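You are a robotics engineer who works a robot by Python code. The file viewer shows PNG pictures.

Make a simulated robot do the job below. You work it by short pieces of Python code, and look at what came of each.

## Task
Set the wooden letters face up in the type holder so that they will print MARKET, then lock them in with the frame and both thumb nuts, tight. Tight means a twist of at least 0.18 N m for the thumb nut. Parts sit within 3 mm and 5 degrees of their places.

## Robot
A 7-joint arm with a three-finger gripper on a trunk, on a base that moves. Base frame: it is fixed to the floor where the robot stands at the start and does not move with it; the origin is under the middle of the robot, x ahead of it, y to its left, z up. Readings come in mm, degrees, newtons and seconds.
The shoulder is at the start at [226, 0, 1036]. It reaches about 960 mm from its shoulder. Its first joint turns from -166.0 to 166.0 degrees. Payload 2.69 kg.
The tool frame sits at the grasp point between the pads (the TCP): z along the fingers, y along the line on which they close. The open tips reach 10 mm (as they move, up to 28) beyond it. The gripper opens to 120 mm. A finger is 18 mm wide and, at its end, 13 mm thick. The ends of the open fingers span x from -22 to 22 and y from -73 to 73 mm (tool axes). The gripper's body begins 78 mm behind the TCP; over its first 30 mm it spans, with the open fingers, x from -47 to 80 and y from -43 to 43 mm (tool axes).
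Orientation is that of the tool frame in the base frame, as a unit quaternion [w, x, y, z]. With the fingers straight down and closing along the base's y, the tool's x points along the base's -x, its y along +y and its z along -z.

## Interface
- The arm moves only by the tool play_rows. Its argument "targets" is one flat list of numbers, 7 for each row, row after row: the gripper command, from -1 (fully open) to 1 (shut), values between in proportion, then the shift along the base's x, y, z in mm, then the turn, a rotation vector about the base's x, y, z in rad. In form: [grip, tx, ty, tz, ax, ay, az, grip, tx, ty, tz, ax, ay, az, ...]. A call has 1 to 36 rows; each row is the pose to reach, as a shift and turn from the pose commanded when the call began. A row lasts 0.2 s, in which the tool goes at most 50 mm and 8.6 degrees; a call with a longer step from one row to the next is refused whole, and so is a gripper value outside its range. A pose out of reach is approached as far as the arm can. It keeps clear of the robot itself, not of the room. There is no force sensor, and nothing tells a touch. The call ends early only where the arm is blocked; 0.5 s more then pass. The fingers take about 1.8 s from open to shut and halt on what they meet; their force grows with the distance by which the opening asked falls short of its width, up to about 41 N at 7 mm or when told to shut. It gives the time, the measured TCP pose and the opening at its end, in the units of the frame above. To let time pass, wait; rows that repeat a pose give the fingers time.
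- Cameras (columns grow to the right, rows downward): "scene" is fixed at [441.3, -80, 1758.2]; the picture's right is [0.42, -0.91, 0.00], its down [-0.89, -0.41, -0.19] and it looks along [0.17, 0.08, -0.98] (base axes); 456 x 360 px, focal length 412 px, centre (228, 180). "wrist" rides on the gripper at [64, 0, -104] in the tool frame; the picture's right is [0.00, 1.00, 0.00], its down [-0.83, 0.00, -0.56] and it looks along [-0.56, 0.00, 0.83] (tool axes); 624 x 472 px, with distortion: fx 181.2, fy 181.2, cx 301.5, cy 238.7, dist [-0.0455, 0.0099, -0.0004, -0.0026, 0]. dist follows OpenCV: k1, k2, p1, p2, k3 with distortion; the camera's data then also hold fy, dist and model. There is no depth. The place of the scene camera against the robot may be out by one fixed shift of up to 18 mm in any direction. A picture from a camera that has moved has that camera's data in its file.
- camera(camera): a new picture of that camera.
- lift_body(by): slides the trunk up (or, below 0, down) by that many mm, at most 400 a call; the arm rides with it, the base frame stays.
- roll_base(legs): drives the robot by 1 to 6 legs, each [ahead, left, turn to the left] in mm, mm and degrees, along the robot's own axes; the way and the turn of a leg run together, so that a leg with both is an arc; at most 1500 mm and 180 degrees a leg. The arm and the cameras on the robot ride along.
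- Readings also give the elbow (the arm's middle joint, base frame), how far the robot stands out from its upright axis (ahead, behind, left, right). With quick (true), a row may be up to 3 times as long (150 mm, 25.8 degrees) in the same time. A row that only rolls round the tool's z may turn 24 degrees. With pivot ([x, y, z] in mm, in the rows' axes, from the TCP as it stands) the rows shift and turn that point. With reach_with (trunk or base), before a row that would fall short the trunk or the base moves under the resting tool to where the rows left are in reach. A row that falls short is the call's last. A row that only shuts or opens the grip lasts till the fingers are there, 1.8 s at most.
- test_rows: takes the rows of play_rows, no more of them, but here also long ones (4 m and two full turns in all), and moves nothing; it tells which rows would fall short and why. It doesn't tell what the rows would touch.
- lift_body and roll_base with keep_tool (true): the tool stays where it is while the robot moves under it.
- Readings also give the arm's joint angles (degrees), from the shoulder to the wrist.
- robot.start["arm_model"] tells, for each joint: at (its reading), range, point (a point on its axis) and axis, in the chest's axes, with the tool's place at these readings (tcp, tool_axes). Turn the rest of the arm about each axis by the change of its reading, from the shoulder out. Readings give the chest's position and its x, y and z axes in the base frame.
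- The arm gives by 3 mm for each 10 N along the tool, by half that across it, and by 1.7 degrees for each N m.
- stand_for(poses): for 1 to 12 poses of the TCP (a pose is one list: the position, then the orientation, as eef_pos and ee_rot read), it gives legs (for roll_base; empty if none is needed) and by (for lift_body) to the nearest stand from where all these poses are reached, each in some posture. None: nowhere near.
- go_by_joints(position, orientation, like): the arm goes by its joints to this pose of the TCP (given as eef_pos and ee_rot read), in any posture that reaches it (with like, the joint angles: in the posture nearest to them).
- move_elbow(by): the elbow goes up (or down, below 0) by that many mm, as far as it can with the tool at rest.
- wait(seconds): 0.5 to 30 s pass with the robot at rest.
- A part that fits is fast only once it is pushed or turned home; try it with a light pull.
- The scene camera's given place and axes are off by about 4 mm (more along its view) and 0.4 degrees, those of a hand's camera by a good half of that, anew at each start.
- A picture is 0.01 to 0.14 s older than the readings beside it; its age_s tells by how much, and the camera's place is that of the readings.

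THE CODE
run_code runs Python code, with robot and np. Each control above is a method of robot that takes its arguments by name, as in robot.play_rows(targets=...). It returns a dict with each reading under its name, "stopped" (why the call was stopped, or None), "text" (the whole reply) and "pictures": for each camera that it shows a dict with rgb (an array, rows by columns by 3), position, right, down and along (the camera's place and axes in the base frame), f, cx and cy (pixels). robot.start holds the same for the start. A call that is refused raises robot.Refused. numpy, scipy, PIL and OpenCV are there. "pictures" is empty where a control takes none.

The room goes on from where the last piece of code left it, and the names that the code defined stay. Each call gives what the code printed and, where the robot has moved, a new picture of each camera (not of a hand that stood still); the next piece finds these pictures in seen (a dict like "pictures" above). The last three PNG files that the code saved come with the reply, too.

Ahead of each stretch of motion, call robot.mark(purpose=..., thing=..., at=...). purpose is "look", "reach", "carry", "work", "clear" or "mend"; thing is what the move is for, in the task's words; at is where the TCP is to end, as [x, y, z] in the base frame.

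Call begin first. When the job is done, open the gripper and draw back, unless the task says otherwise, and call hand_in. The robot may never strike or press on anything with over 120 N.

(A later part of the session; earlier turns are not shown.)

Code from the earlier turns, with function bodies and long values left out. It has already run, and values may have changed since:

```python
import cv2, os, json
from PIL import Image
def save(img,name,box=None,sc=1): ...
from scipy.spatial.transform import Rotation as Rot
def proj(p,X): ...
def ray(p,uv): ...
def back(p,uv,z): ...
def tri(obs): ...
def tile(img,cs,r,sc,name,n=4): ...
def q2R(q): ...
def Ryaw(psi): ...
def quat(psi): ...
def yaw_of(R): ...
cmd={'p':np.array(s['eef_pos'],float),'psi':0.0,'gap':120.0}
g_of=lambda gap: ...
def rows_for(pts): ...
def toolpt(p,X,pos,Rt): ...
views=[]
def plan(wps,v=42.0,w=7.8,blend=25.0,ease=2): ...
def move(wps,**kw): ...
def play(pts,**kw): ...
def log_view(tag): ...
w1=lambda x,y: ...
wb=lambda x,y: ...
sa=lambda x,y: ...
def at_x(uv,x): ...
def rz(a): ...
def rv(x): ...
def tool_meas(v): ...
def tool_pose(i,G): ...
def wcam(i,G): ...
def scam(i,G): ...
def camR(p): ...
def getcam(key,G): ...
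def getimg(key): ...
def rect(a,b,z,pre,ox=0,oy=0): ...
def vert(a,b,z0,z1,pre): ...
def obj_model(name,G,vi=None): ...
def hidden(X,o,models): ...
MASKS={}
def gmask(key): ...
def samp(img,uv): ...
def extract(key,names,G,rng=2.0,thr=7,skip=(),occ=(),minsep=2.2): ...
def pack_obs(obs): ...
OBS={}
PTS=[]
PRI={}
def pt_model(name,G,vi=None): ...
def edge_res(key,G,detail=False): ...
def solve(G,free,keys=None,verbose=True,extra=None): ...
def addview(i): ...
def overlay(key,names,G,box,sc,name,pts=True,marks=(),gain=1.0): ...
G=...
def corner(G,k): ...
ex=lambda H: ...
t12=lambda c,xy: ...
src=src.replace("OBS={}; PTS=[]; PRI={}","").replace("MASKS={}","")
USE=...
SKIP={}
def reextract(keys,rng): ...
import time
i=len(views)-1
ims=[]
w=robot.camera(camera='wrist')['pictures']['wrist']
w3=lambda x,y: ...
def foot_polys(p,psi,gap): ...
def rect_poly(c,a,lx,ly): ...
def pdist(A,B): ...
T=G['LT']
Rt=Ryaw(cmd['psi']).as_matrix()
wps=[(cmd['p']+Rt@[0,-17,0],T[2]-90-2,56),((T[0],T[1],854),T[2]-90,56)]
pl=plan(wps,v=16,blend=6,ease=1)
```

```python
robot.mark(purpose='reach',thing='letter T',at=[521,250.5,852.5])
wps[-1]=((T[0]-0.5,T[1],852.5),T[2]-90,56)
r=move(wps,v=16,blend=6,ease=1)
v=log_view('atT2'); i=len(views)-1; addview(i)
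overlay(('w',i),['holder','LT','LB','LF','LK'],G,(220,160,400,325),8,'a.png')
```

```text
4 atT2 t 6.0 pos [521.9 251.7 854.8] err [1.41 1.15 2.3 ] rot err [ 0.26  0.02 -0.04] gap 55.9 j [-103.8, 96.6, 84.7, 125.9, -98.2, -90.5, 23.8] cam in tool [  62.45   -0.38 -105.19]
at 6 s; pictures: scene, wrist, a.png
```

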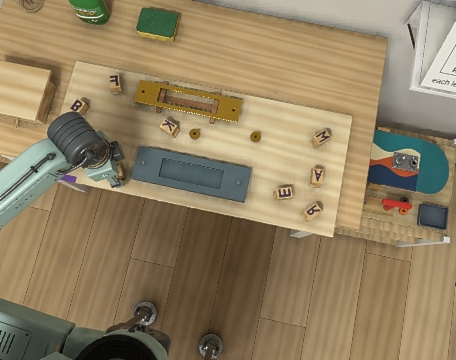

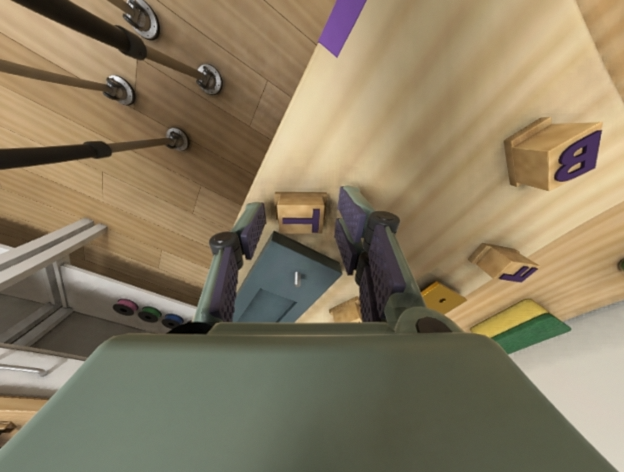

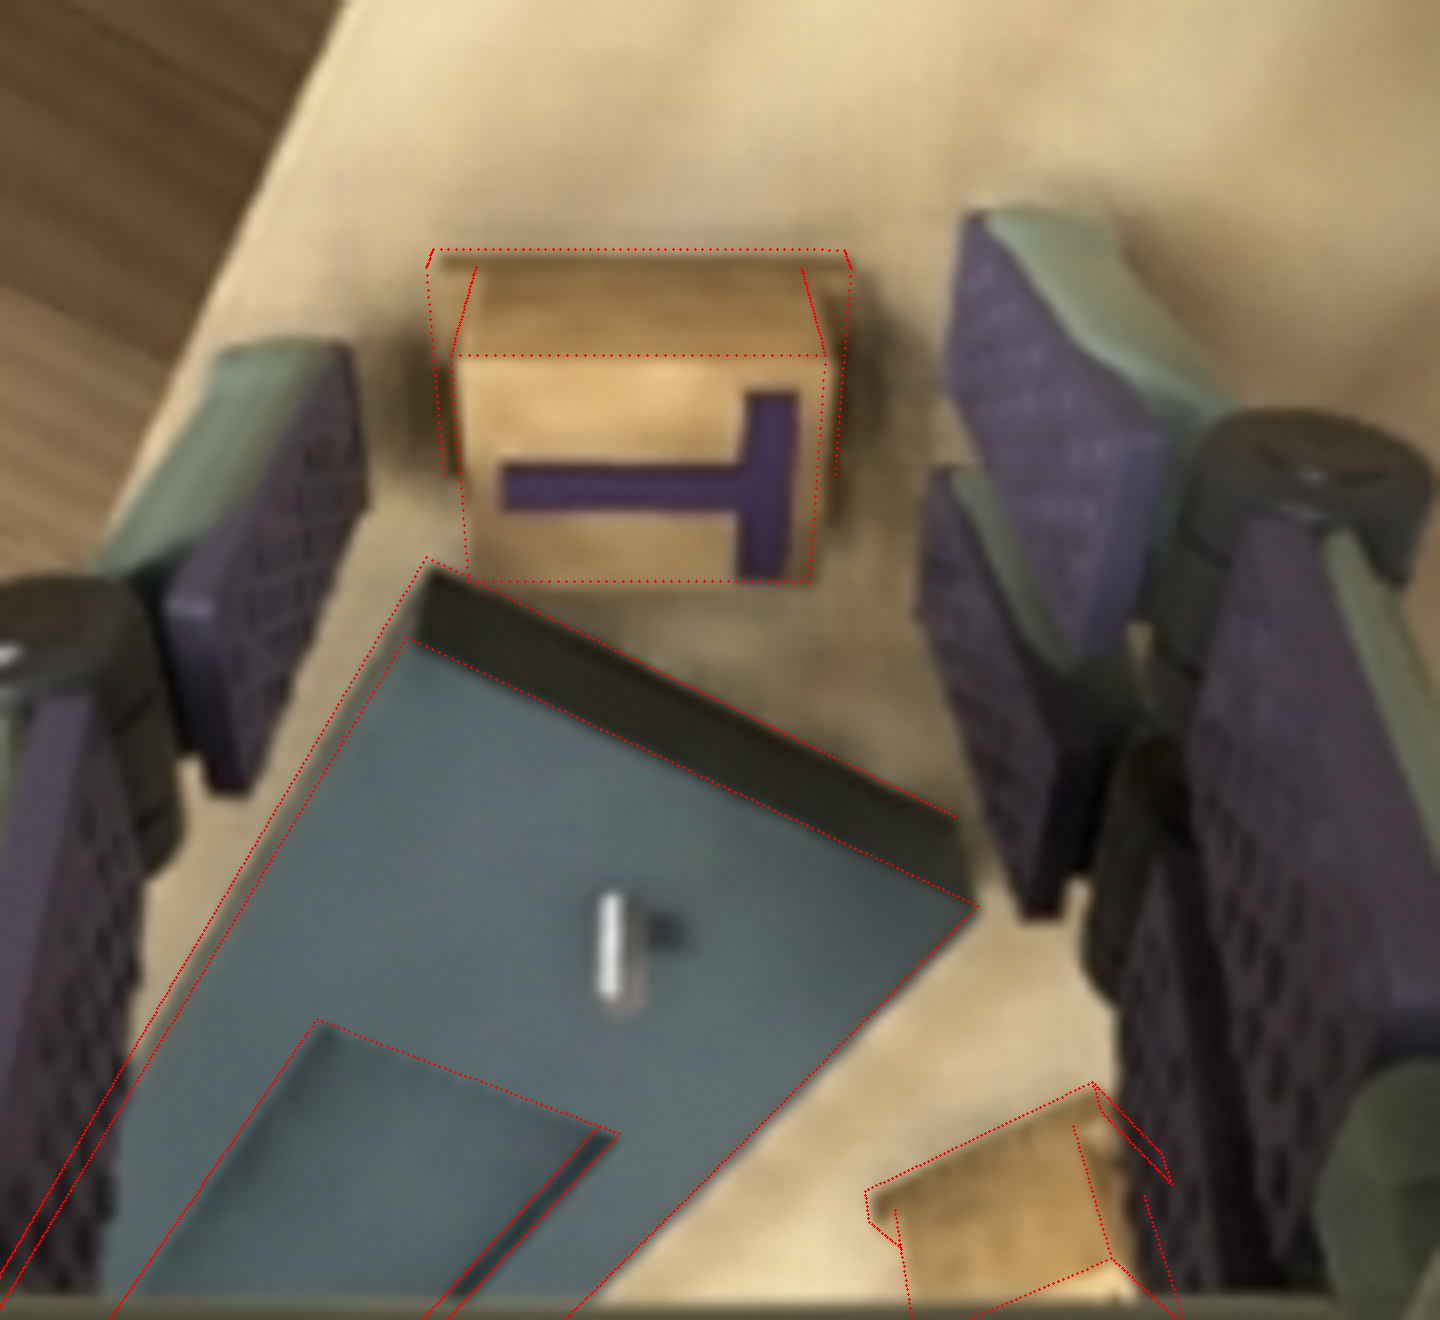

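```python
def addview(i):
    G.setdefault('v%d'%i,np.zeros(6)); PRI['v%d'%i]=(np.zeros(6),np.array([.7,.7,.8,.12,.12,.12]))
for k in range(len(views)): addview(k)
def hpos(f,l,z):
    h=G['holder']; return np.r_[h[:2]+(rz(h[2])@[f,l,0])[:2],z]
def hloc(X):
    h=G['holder']; return rz(h[2]).T@(np.array(X)-[h[0],h[1],0])
def grip(gap): return play([(cmd['p'].copy(),cmd['psi'],gap)])
r=grip(28.5); print(r['finger_gap'])
v=log_view('gripT'); addview(len(views)-1)
psiP=G['holder'][2]-90
robot.mark(purpose='carry',thing='letter T',at=hpos(0,60,864).round(1).tolist())
p0=cmd['p'].copy()
r=move([((p0[0],p0[1],905),cmd['psi'],28.5),(hpos(0,59.5,905),psiP,28.5),(hpos(0,59.5,878),psiP,28.5)],v=32,blend=20)
v=log_view('hoverT'); i=len(views)-1; addview(i)
G['LT_h']=np.array([0,0,-43.5,0,0,0.])
overlay(('w',i),['holder','LT_h'],G,(220,150,400,325),8,'a.png')
save(v['w']['rgb'],'b.png',(200,120,460,335),6)
```

```text
34.2
5 gripT t 7.2 pos [521.9 251.6 854.9] err [1.41 1.05 2.4 ] rot err [ 0.26  0.02 -0.04] gap 34.2 j [-103.7, 96.5, 84.7, 125.9, -98.2, -90.5, 23.8] cam in tool [  62.38   -0.31 -105.09]
6 hoverT t 9.3 pos [575.8 147.1 880.7] err [-0.13 -2.17  2.7 ] rot err [-0.02  0.16  0.3 ] gap 34.2 j [-86.8, 98.2, 81.0, 126.0, -102.2, -92.5, 36.9] cam in tool [  64.17    1.16 -103.28]
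at 9 s; pictures: scene, wrist, a.png, b.png
```

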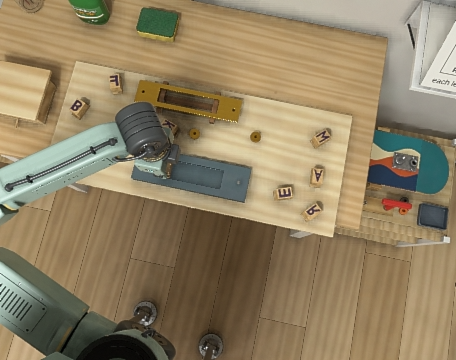

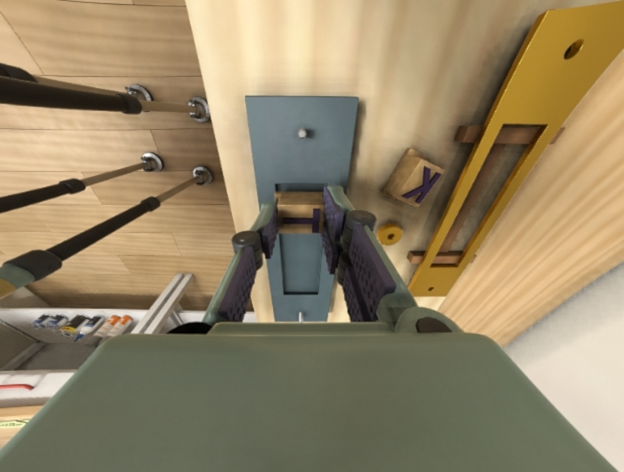

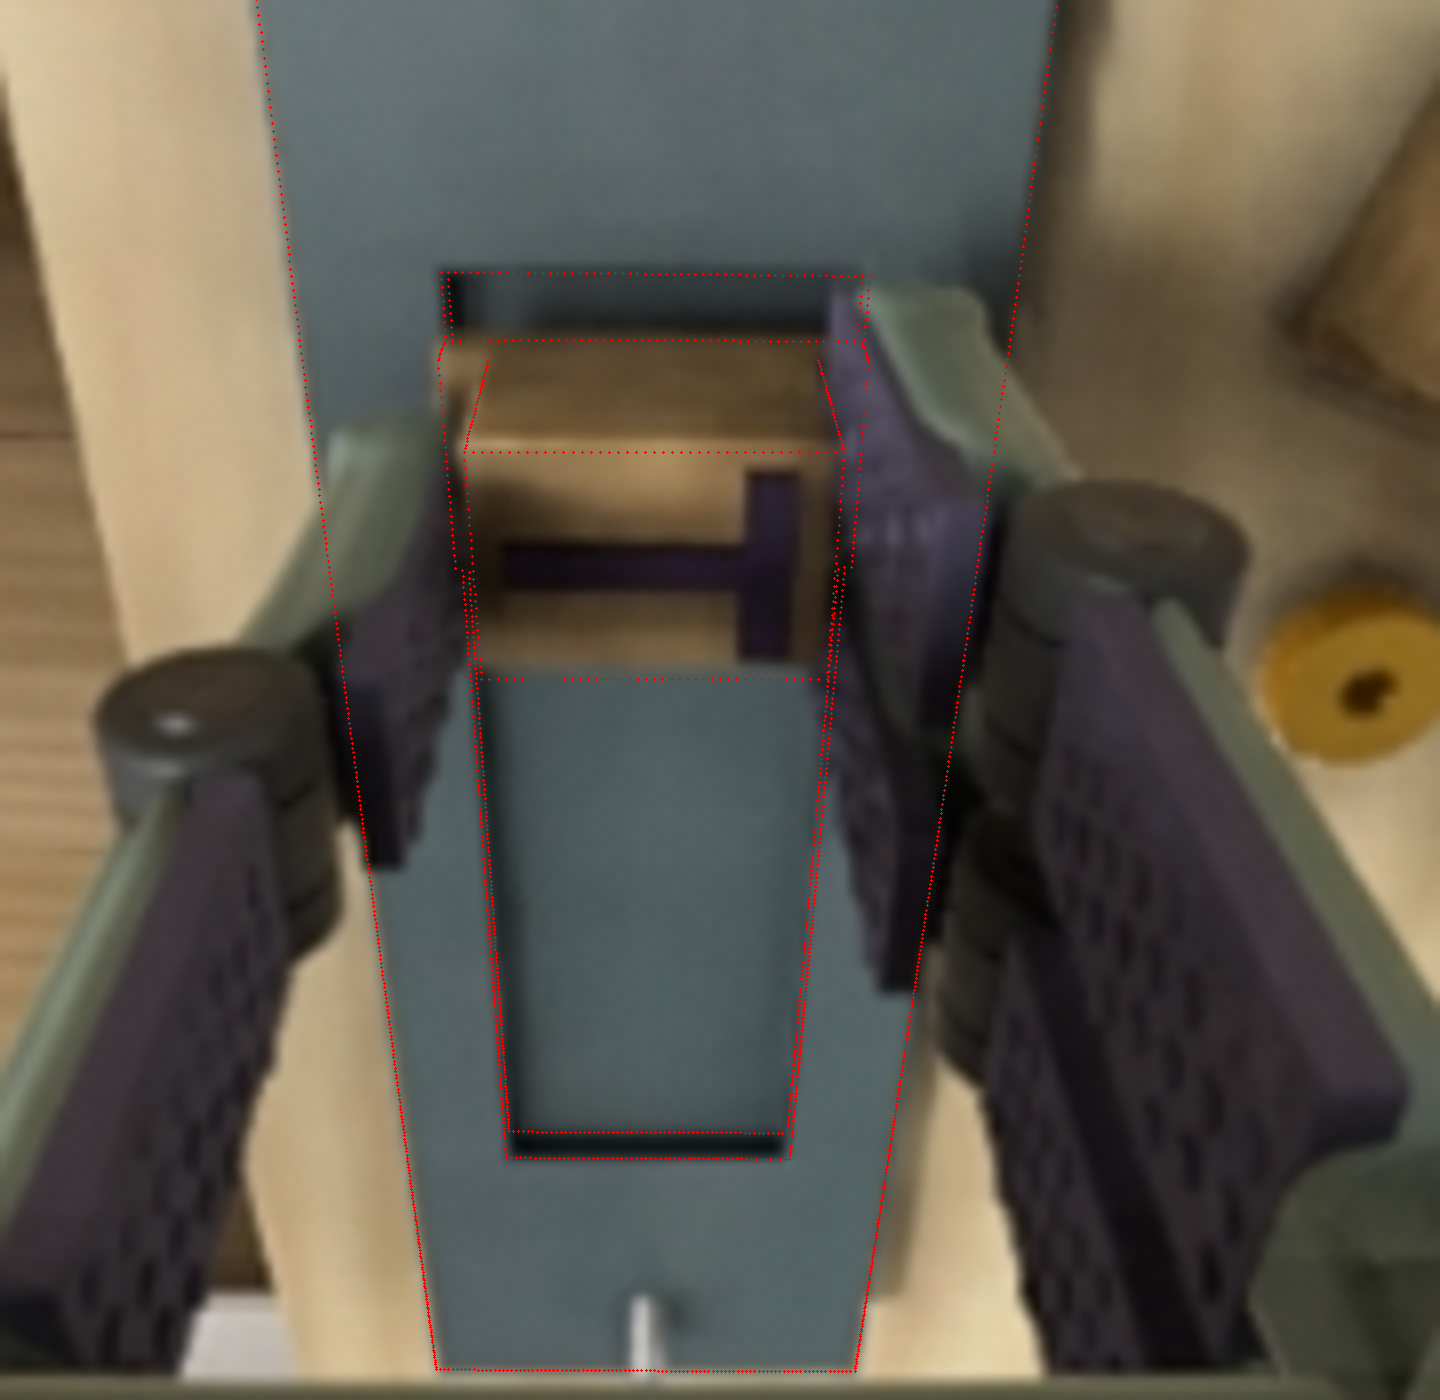

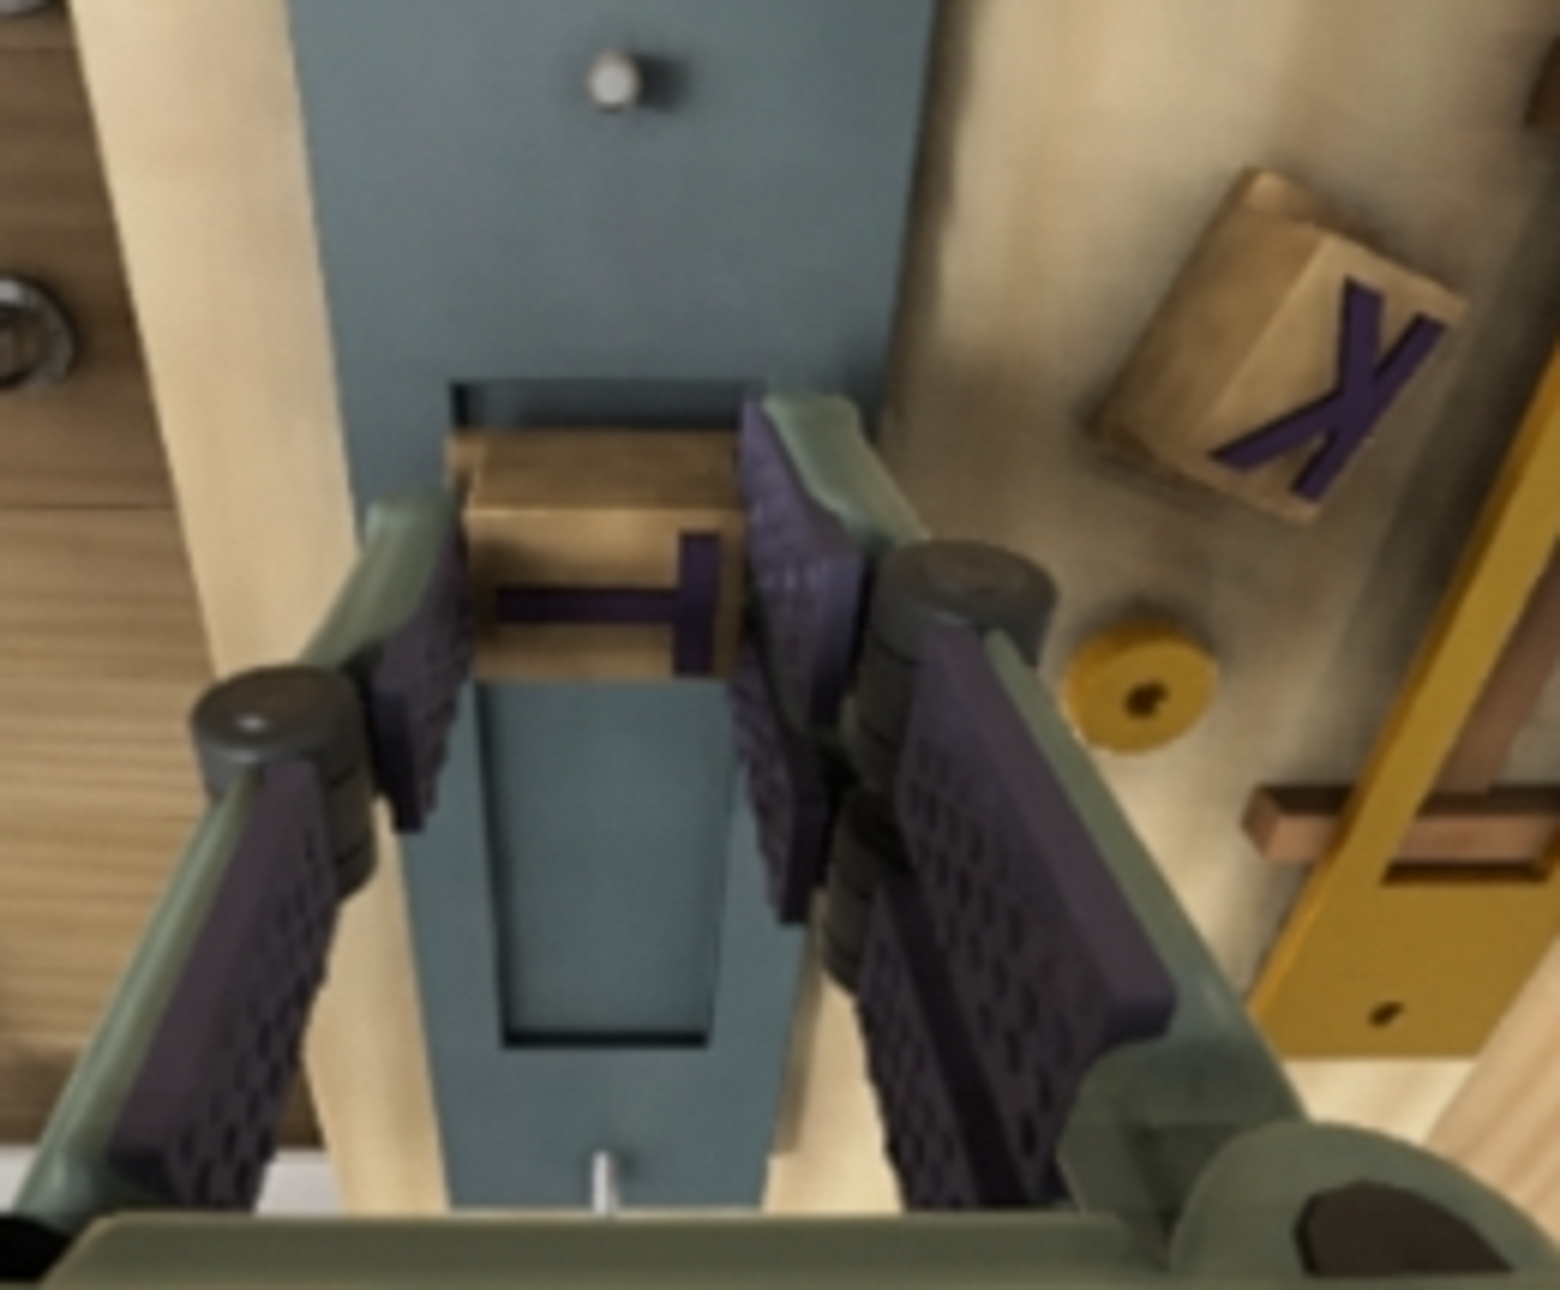

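```python
src2=r'''
def key_res(key,H):
    r=[edge_res(key,H)] if key in OBS else []
    for k,name,uv,sg in PTS:
        if k==key: r.append((proj(getcam(key,H),pt_model(name,H,key[1]))[0]-uv)/sg)
    return np.concatenate(r) if r else np.zeros(0)
def deps(key):
    d={'zt'}|({'mount','v%d'%key[1]} if key[0]=='w' else {'scene'})
    names=list(OBS.get(key,{}))+[n for k,n,_,_ in PTS if k==key]
    for n in names:
        n=n.split(':')[0]
        if n=='holder': d|={'holder','hdim'}
        elif n.startswith('stud'): d|={'holder','hdim','stud'}
        elif n.startswith('frame'): d|={n,'fdim'}
        elif n[0]=='L': d|={n,'ldim'}|({'hdim'} if '_p' in n else set())
        else: d|={n}
        if n.endswith('_h'): d|={'v%d'%key[1]}
    return d
def solve(G,free=None,keys=None,verbose=True,extra=None,iters=6):
    keys=sorted(set(OBS)|{p[0] for p in PTS}) if keys is None else keys
    D={k:deps(k) for k in keys}
    if free is None: free=sorted(set().union(*D.values()))
    off={}; n=0
    for k in free: off[k]=n; n+=len(G[k]); G[k]=np.array(G[k],float)
    for it in range(iters):
        A=np.zeros((n,n)); b=np.zeros(n); cost=0
        blocks=[(lambda H,k=k:key_res(k,H),D[k]) for k in keys]+([(extra,set(free))] if extra else [])
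        for f,dp in blocks:
            r=f(G); cost+=0.5*r@r; J=[];idx=[]
            for k in dp:
                if k not in off: continue
                for j in range(len(G[k])):
                    H=dict(G); x=G[k].copy(); x[j]+=1e-3; H[k]=x
                    J.append((f(H)-r)/1e-3); idx.append(off[k]+j)
            if not J or len(r)==0: continue
            J=np.array(J); A[np.ix_(idx,idx)]+=J@J.T; b[idx]+=J@r
        for k in free:
            mu,sg=PRI.get(k,(G[k],np.full(len(G[k]),20.)))
            ii=off[k]+np.arange(len(G[k])); A[ii,ii]+=1/sg**2; b[ii]+=(G[k]-mu)/sg**2; cost+=0.5*np.sum(((G[k]-mu)/sg)**2)
        dx=-np.linalg.solve(A,b)
        if it<2: dx*=0.6
        for k in free: G[k]=G[k]+dx[off[k]:off[k]+len(G[k])]
    sd=np.sqrt(np.diag(np.linalg.inv(A)))
    for k in free:
        if verbose and (verbose is True or k in verbose): print(k,G[k],'+-',sd[off[k]:off[k]+len(G[k])])
    return cost
'''
exec(src2)
# use a reweighted least squares form of the robust loss, so that the steps are well behaved
src=src.replace("r=np.sign(r)*0.4*np.sqrt(np.log1p((r/0.4)**2))","r=np.sign(r)*0.3*np.sqrt(2*(np.sqrt(1+(r/0.3)**2)-1))")
exec(src); exec(src2)
MASKS[34]=[[w1(*a) for a in [(365,505),(410,488),(455,488),(466,560),(472,660),(428,835),(385,835),(372,890),(340,905),(300,1060),(260,1220),(0,1220),(205,800),(188,720),(215,675),(295,660)]],
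 [w1(*a) for a in [(742,398),(800,390),(852,402),(930,535),(1010,545),(1058,590),(1045,670),(1290,1090),(1560,1220),(895,1220),(858,1000),(820,950),(778,928),(728,700),(745,560)]]]
Sc=scam(0,G)
h1,h2=back(Sc,[sa(516,258),sa(967,350)],G['zt'][0]+22); d=h1-h2
print(h1,h2,np.linalg.norm(d))
for nm,obs in {'holeL':[(Sc,sa(516,258)),(wcam(0,G),wb(1117,615)),(wcam(6,G),np.array([574,49.5]))],'holeR':[(Sc,sa(967,350)),(wcam(0,G),wb(741,680)),(wcam(6,G),w1(1385,1015))],'nut1':[(Sc,sa(773,467)),(wcam(1,G),w1(685,1043)),(wcam(6,G),w1(1146,699))],'stud':[(wcam(4,G),w3(620,1005)),(wcam(6,G),w1(613,82)),(wcam(3,G),w3(536,1128))]}.items(): print(nm,*tri(obs))
save(views[6]['w']['rgb'],'a.png',(400,0,624,310),4.5)
```

```text
[720.37 283.64 831.25] [769.09  67.14 831.25] 221.9148499272025
holeL [721.56 285.52 826.17] [array([-0. ,  0.1]), array([0.2, 0.1]), array([-1.4,  1.4])]
holeR [770.8   67.88 826.89] [array([ 0. , -0.1]), array([ 0.1, -0.1]), array([-0.1,  0.2])]
nut1 [680.13 127.86 821.12] [array([-0. ,  0.2]), array([ 0.4, -0. ]), array([-0.4,  0.4])]
stud [564.04 201.49 843.08] [array([-0.4, -0.9]), array([ 0.2, -0. ]), array([0.3, 0.8])]
at 9 s; pictures: a.png
```

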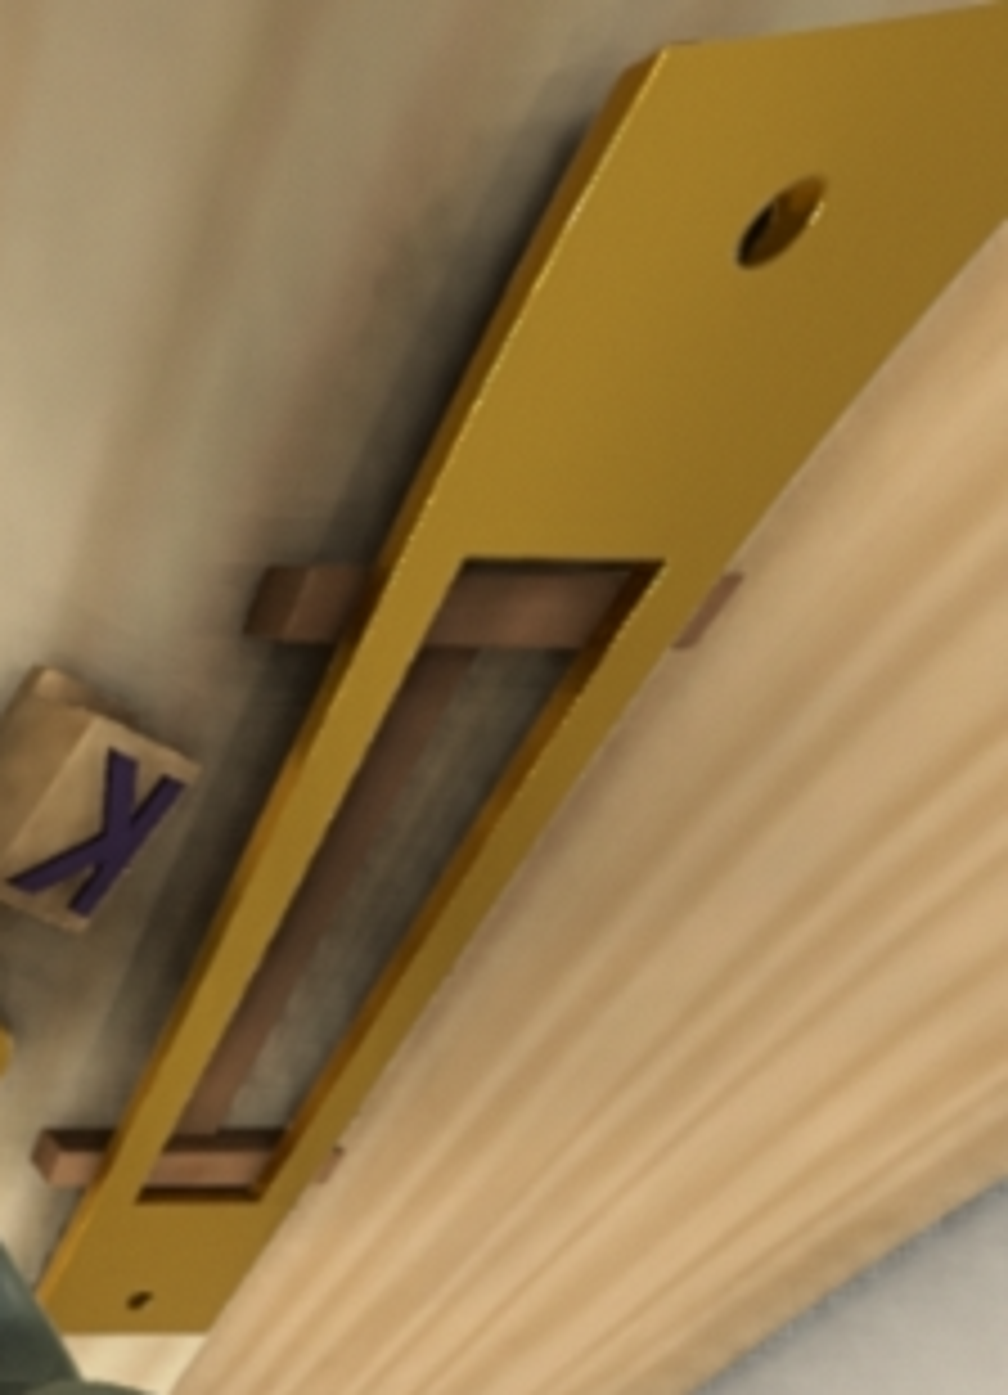

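```python
G['frame']=np.array([746.2,176.7,826.5,12.75]); G['fdim']=np.array([54.,266.,4.,35.,145.,223.,7.]); PRI['fdim']=(G['fdim'].copy(),np.full(7,5.))
f6=lambda x,y:np.array([400+x/4.5,y/4.5])
def fcorner(H,k):
    O,R,E,B=obj_model('frame',H); return O+R@E[k][0]
pk=[(('w',6),f6,{'t_left':(667,48),'p_left':(466,558),'p_far':(666,561),'p_right':(262,1201),'p_near':(136,1201),'b_left':(630,68)}),(('s',0),sa,{'t_left':(472,305),'t_far':(499,201),'t_right':(1011,298),'t_near':(988,412)})]
ex=lambda H:np.concatenate([(proj(getcam(key,H),fcorner(H,k))[0]-fn(*uv))/0.4 for key,fn,d in pk for k,uv in d.items()])
PTS[:]=[(('s',0),'frame:L',sa(516,258),.3),(('s',0),'frame:R',sa(967,350),.3),(('w',0),'frame:L',wb(1117,615),.4),(('w',0),'frame:R',wb(741,680),.4),(('w',6),'frame:L',f6(781,222),.4),(('w',6),'frame:R',f6(139,1300),.4),(('w',6),'studLtop',w1(613,82),.3)]
USE[('w',6)]=['holder','LK']; USE[('w',4)]=['holder','LT','LB','LF','LK']
G['LT_h']=np.array([0,1.2,-43.5,0,0,0.]); PRI['LT_h']=(np.array([0,0,-44.,0,0,0]),np.array([1,3,1.5,1,1,1.]))
OCC={('w',6):['LT_h']}
def reextract(keys,rng):
    for k in keys: OBS[k]=pack_obs(extract(k,USE[k],G,rng=rng,skip=SKIP.get(k,()),thr=6,minsep=1.8,occ=[o for o in OCC.get(k,()) if o not in USE[k]]))
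reextract([('w',6),('w',4)],2.0); solve(G,['v6','v4'],keys=[('w',6),('w',4)])
solve(G,['frame','fdim'],keys=[('w',6),('s',0),('w',0)],extra=ex)
for k in [('w',6),('s',0),('w',0)]: USE[k].append('frame')
USE[('w',6)].append('LT_h')
t0=time.time()
for rng in (1.6,1.0):
    reextract(USE,rng); c=solve(G,verbose=(rng==1.0)); print(c,time.time()-t0)
overlay(('w',6),USE[('w',6)],G,(235,85,375,325),6,'a.png')
overlay(('w',6),USE[('w',6)],G,(370,0,624,305),4.5,'b.png')
print(edge_res(('w',6),G,True))
```

```text
v6 [ 0.4  -1.06 -0.31  0.25  0.04  0.09] +- [0.14 0.1  0.18 0.06 0.09 0.04]
v4 [-0.71 -0.16 -0.52  0.02 -0.04  0.08] +- [0.07 0.1  0.15 0.05 0.05 0.03]
frame [746.86 176.93 825.8   12.89] +- [0.39 0.14 0.4  0.09]
fdim [ 57.13 253.92   3.73  35.25 146.22 223.39   7.  ] +- [0.51 0.52 0.22 0.39 0.42 0.5  5.  ]
262.0256631889263 9.791262865066528
LA [ 703.61 -175.17  197.7 ] +- [1.1  1.1  1.66]
LB [619.79 406.01  -6.75] +- [0.8  0.85 0.22]
LE [ 635.8  -121.89  -58.27] +- [0.98 1.01 1.89]
LF [712.89 355.61  32.13] +- [0.85 0.85 0.25]
LK [666.58 188.35  82.85] +- [0.67 0.67 0.38]
LM [ 792.78 -151.09  -34.57] +- [1.2  1.18 2.43]
LR [ 623.89 -197.11  150.05] +- [1.05 1.1  1.06]
LT [521.36 250.88  43.62] +- [0.61 0.63 0.37]
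LT0 [522.77 314.45  38.42] +- [0.67 0.69 0.67]
LT_h [ -0.3    0.08 -44.25  -1.03   0.2   -0.25] +- [0.6  0.8  1.23 0.4  0.78 0.58]
fdim [ 57.3  254.65   4.77  35.67 146.73 223.6    7.  ] +- [0.34 0.8  0.24 0.29 0.5  0.72 5.  ]
frame [746.89 176.65 826.26  12.82] +- [0.85 0.78 1.41 0.17]
hdim [ 79.64 269.61  17.56  46.03 146.75   5.42] +- [0.25 0.7  0.19 0.25 0.48 0.27]
holder [589.13  91.54  12.76] +- [0.63 0.65 0.14]
ldim [33.59 23.56 29.08 43.6   5.78] +- [0.12 0.09 0.11 0.17 0.12]
mount [-1.02  0.05 -0.16 -0.08  0.28  0.07] +- [0.73 0.64 1.21 0.08 0.07 0.13]
scene [ 8.06  5.9   4.64  0.38  0.1  -0.08] +- [3.37 3.05 2.58 0.17 0.2  0.13]
stud [226.2   32.07] +- [ 2.22 19.76]
v0 [ 0.5   0.12  0.04  0.02  0.03 -0.01] +- [0.55 0.57 0.64 0.08 0.09 0.07]
v1 [-0.32  0.41  0.89  0.05 -0.06  0.04] +- [0.38 0.38 0.44 0.08 0.09 0.07]
v2 [ 0.07 -0.22 -0.16 -0.03 -0.    0.01] +- [0.36 0.38 0.4  0.09 0.09 0.07]
v3 [ 0.59  0.03 -0.28 -0.02  0.02 -0.02] +- [0.32 0.34 0.39 0.08 0.07 0.06]
v4 [-0.82  0.   -0.35 -0.01 -0.03  0.05] +- [0.32 0.33 0.4  0.07 0.07 0.06]
v6 [ 0.02 -0.31 -0.    0.08  0.03 -0.03] +- [0.45 0.47 0.42 0.09 0.1  0.07]
zt [809.64] +- [1.32]
216.11988002290414 19.45520520210266
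{'holder:t_far': (84, -0.15, 0.35, 17), 'holder:t_near': (113, -0.04, 0.22, 33), 'holder:t_left': (79, 0.02, 0.18, 47), 'holder:p_right': (23, -0.15, 0.05, 43), 'holder:p_left': (35, 0.25, 0.19, 16), 'holder:f_right': (22, 0.15, 0.04, 28), 'LK:t_far': (17, 0.06, 0.12, 31), 'LK:t_right': (6, 0.58, 0.69, 11), 'LK:t_near': (10, 0.62, 0.12, 11), 'LK:t_left': (26, 0.04, 0.12, 14), 'LK:b_left': (35, -0.15, 0.08, 17), 'LK:s_far': (12, -0.6, 0.26, 8), 'LK:s_near': (2, 0.32, 0.5, 6), 'LK:v_FL': (8, 0.06, 0.21, 11), 'LK:v_NL': (7, -0.15, 0.18, 12), 'frame:t_far': (248, -0.21, 0.23, 19), 'frame:t_right': (21, 0.17, 0.07, 45), 'frame:t_near': (213, 0.31, 0.31, 27), 'frame:t_left': (40, -0.23, 0.17, 13), 'frame:b_near': (196, -0.12, 0.19, 18), 'frame:p_far': (118, 0.07, 0.15, 21), 'frame:p_right': (18, 0.08, 0.09, 33), 'frame:p_near': (109, -0.11, 0.1, 38), 'frame:p_left': (2, 0.13, 0.02, 39), 'frame:f_far': (115, 0.44, 0.24, 10), 'frame:f_right': (15, -1.07, 0.04, 38), 'LT_h:t_right': (23, 0.03, 0.23, 8), 'LT_h:t_left': (30, 0.02, 0.04, 30), 'LT_h:b_left': (31, -0.08, 0.1, 17), 'LT_h:s_near': (4, 0.17, 0.16, 15), 'LT_h:v_NL': (6, 1.03, 0.54, 15)}
at 9 s; pictures: a.png, b.png
```

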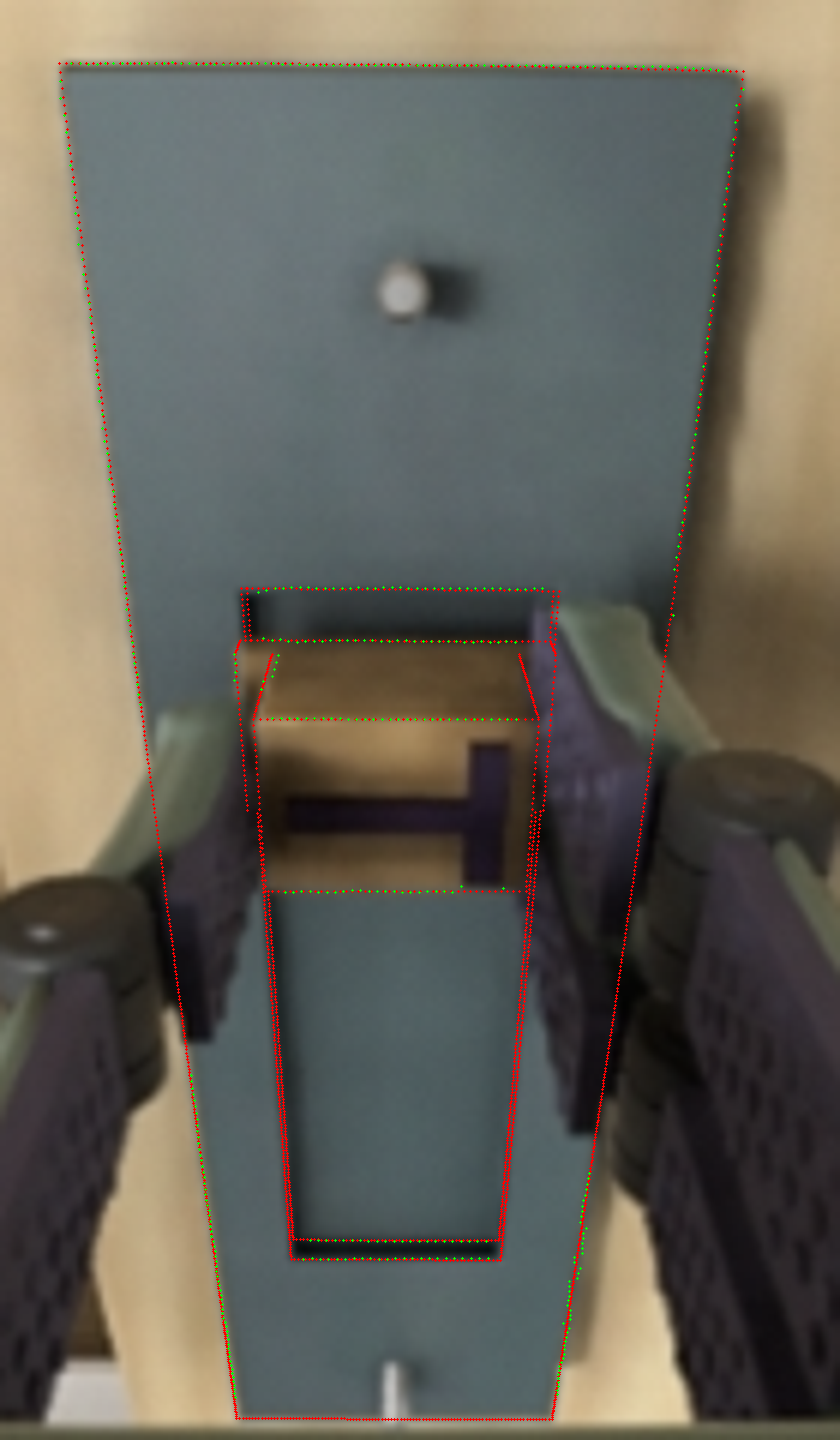

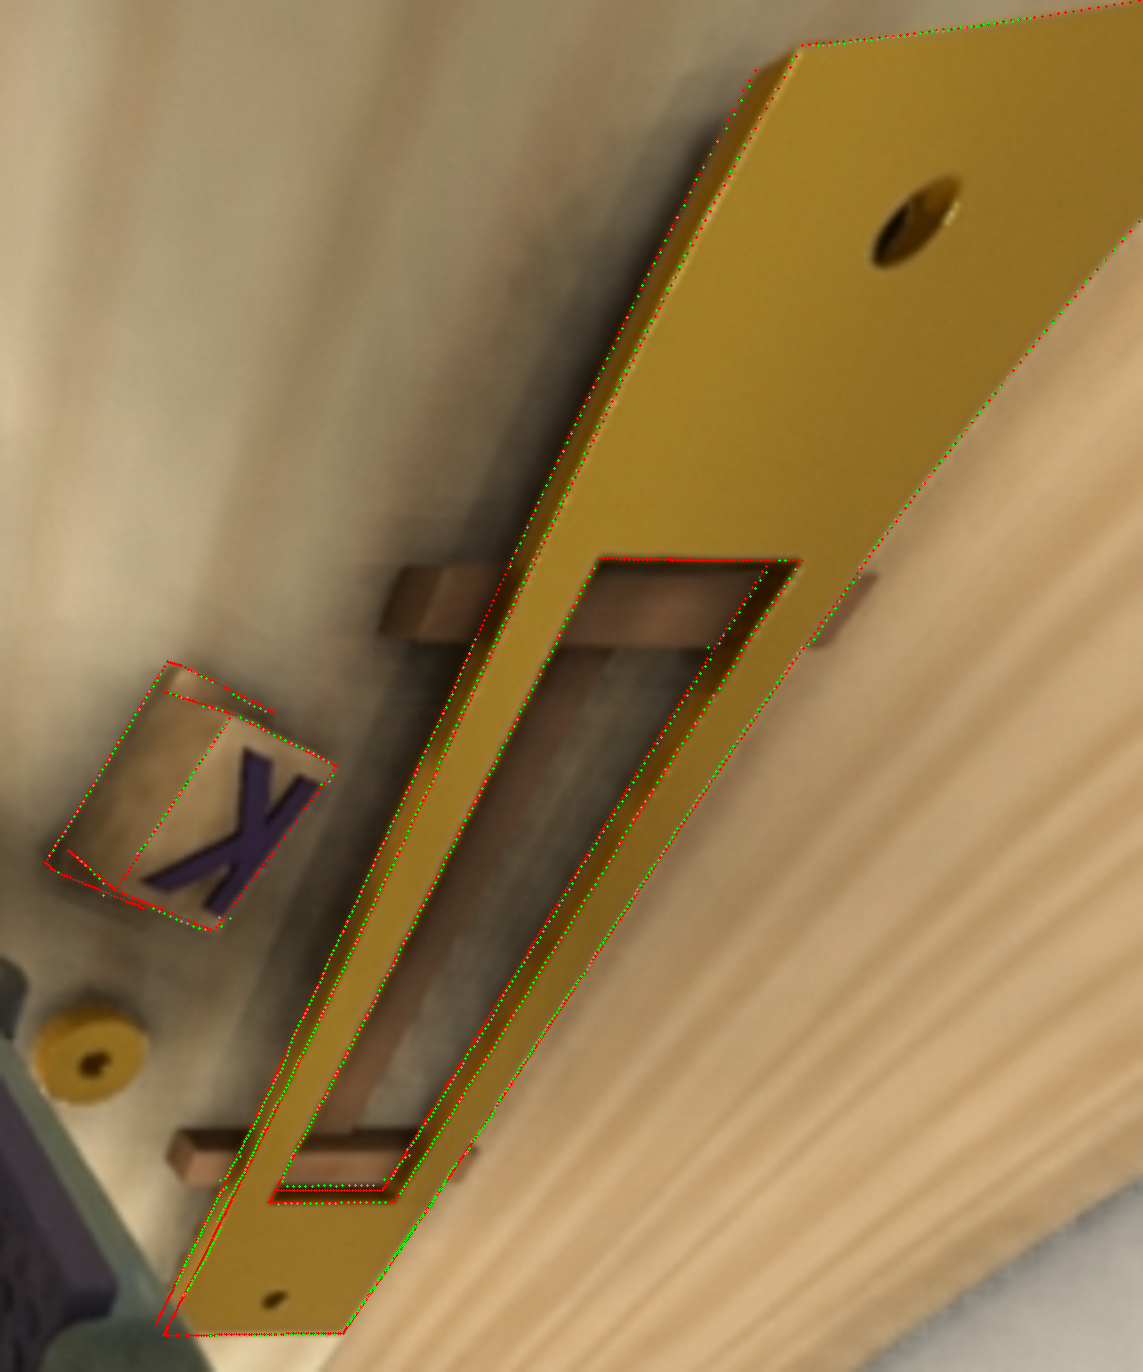

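```python
for i in [0,1,2,3,4,6]:
    p,R=tool_pose(i,G); print(i,p-views[i]['cmd']['p'],np.degrees((Rot.from_matrix(R)*Ryaw(float(views[i]['cmd']['psi'])).inv()).as_rotvec()))
def inholder(name,i):
    O,R,_,_=obj_model(name,G,i); Rl=rz(G['holder'][2]).T@R
    return hloc(O),np.degrees(Rot.from_matrix(Rl).as_rotvec())
print(inholder('LT_h',6), 'floor',G['zt']+G['hdim'][2]-G['hdim'][5],'top',G['zt']+G['hdim'][2])
print(tool_pose(4,G)[0][2]-G['zt'])
```

```text
0 [0.27 0.04 0.38] [0.02 0.05 0.12]
1 [-0.18 -0.21  0.99] [-0.01 -0.14  0.2 ]
2 [-0.1  -2.17 -2.9 ] [-0.01  0.1   0.22]
3 [ 1.12 -0.99 -0.04] [-0.04  0.09 -0.09]
4 [1.06 0.58 2.52] [0.29 0.01 0.24]
6 [ 0.49 -2.33  2.38] [-0.02  0.2   0.39]
(array([ -0.62,  56.93, 836.13]), array([-1.01,  0.4 ,  0.15])) floor [821.78] top [827.2]
[45.38]
at 9 s; pictures: none, as the robot has not moved
```

```python
def hvec(f,l,z): return rz(G['holder'][2])@np.array([f,l,z],float)
def quickfit(tag,names,free=(),occ=(),rngs=(2.5,1.3),skip=()):
    v=log_view(tag); i=len(views)-1; addview(i); k=('w',i); USE[k]=list(names); OCC[k]=list(occ); SKIP[k]=skip
    for j,rng in enumerate(rngs):
        reextract([k],rng); solve(G,['v%d'%i]+list(free),keys=[k],verbose=(j==len(rngs)-1))
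    p,R=tool_pose(i,G); print('true-cmd',p-cmd['p'],np.degrees((Rot.from_matrix(R)*Ryaw(cmd['psi']).inv()).as_rotvec()))
    return i
r=move([(cmd['p']+hvec(0.6,3.0,-3),cmd['psi'],28.5),(cmd['p']+hvec(0.6,3.0,-6.5),cmd['psi'],28.5)],v=5,ease=1)
i=quickfit('rimT',['holder','LK','frame','LT_h'])
print(inholder('LT_h',i))
overlay(('w',i),USE[('w',i)],G,(250,165,360,260),12,'a.png',pts=False,gain=1.4)
```

```text
7 rimT t 10.1 pos [575.4 151.2 872.6] err [-0.45 -1.13  1.1 ] rot err [-0.02  0.16  0.3 ] gap 34.2 j [-87.3, 97.5, 81.9, 126.3, -101.1, -92.2, 37.3] cam in tool [  64.21    0.96 -103.38]
v7 [-0.72 -0.65  0.34  0.04  0.05 -0.03] +- [0.1  0.09 0.14 0.04 0.05 0.03]
true-cmd [-0.72 -1.59  1.15] [-0.03  0.27  0.38]
(array([ -1.08,  60.92, 828.4 ]), array([-1.  ,  0.47,  0.14]))
at 10 s; pictures: scene, wrist, a.png
```

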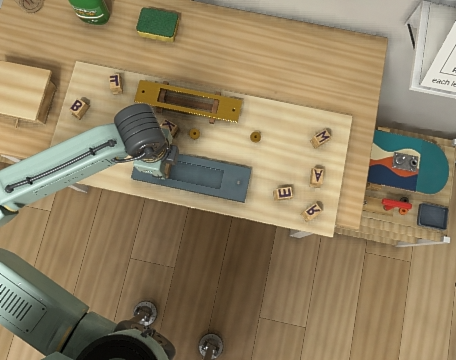

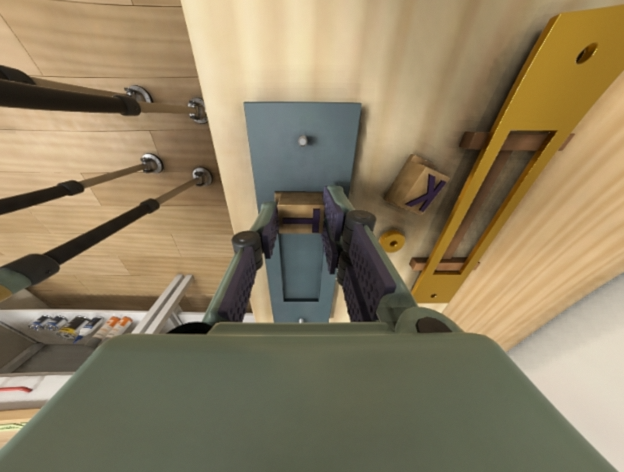

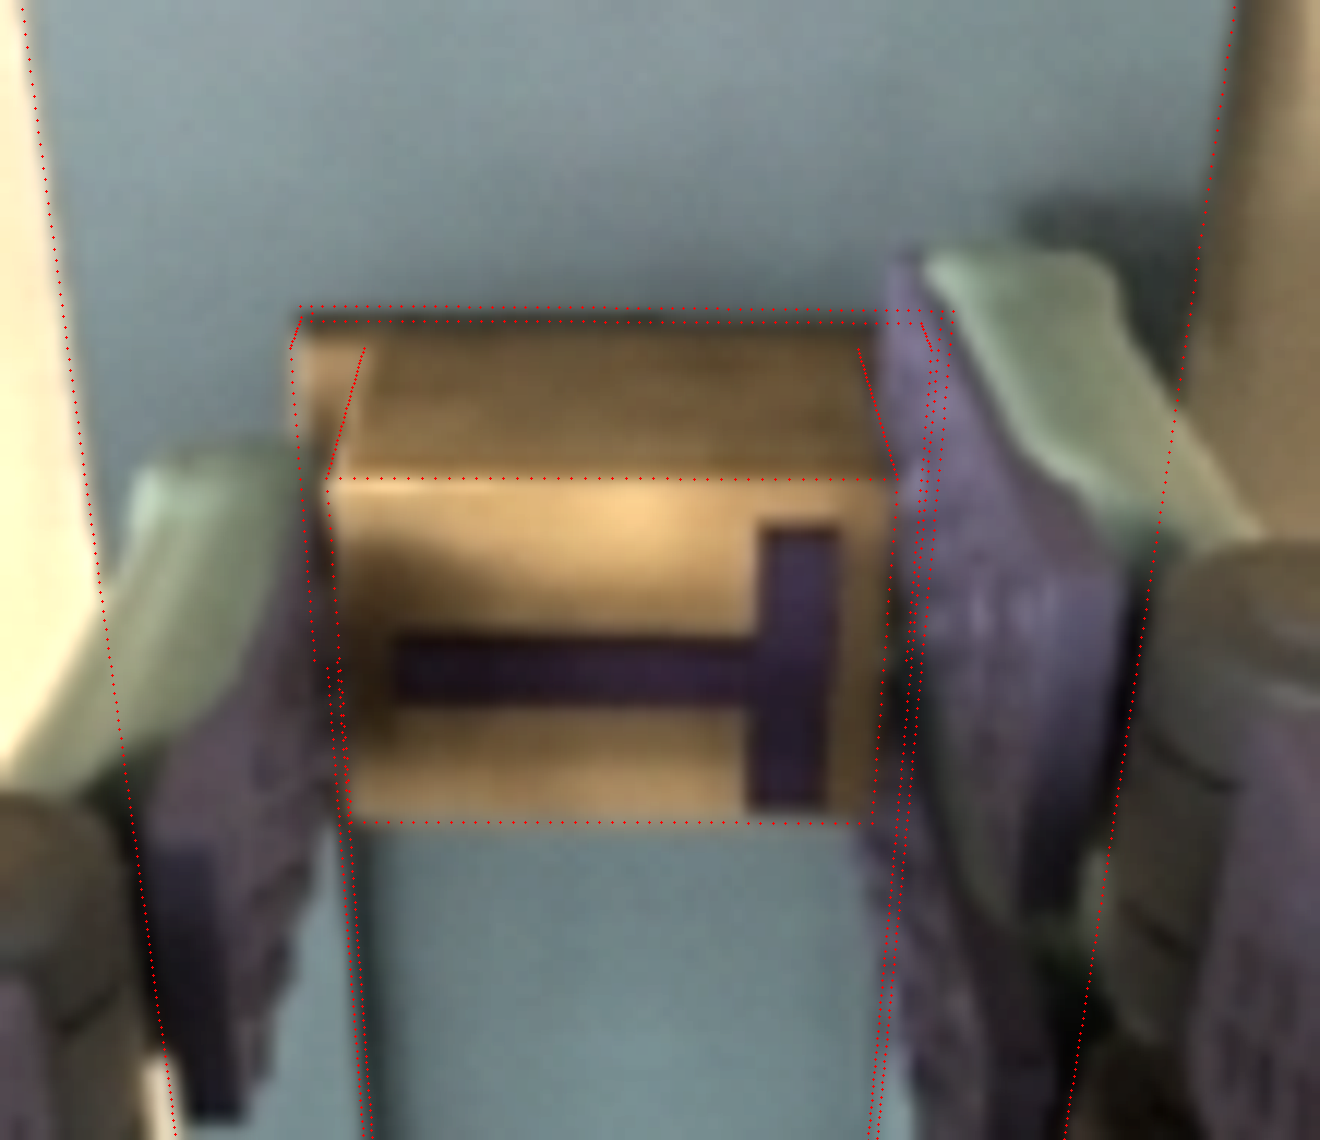

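```python
p=cmd['p'].copy()
r=play([(p+hvec(1.1,-0.6,0),cmd['psi'],28.5),(p+hvec(1.2,-0.6,-1.5),cmd['psi'],28.5),(p+hvec(1.2,-0.6,-4.5),cmd['psi'],28.5),(p+hvec(1.2,-0.6,-6.8),cmd['psi'],28.5)])
i=quickfit('seatT',['holder','LK','frame','LT_h'])
print(inholder('LT_h',i))
overlay(('w',i),USE[('w',i)],G,(250,165,360,260),12,'a.png',pts=False,gain=1.4)
```

```text
8 seatT t 11.1 pos [576.3 152.7 867.7] err [-0.85  0.69  3.  ] rot err [0.04 0.41 0.3 ] gap 34.2 j [-87.0, 97.1, 82.6, 126.1, -100.3, -91.9, 37.3] cam in tool [  62.11    0.73 -102.97]
v8 [-0.34 -0.92  0.23 -0.02  0.05 -0.06] +- [0.1  0.08 0.14 0.04 0.05 0.03]
true-cmd [-0.43 -1.04  2.72] [0.03 0.35 0.42]
(array([  0.47,  60.86, 823.17]), array([-0.92,  0.53,  0.18]))
at 11 s; pictures: scene, wrist, a.png
```

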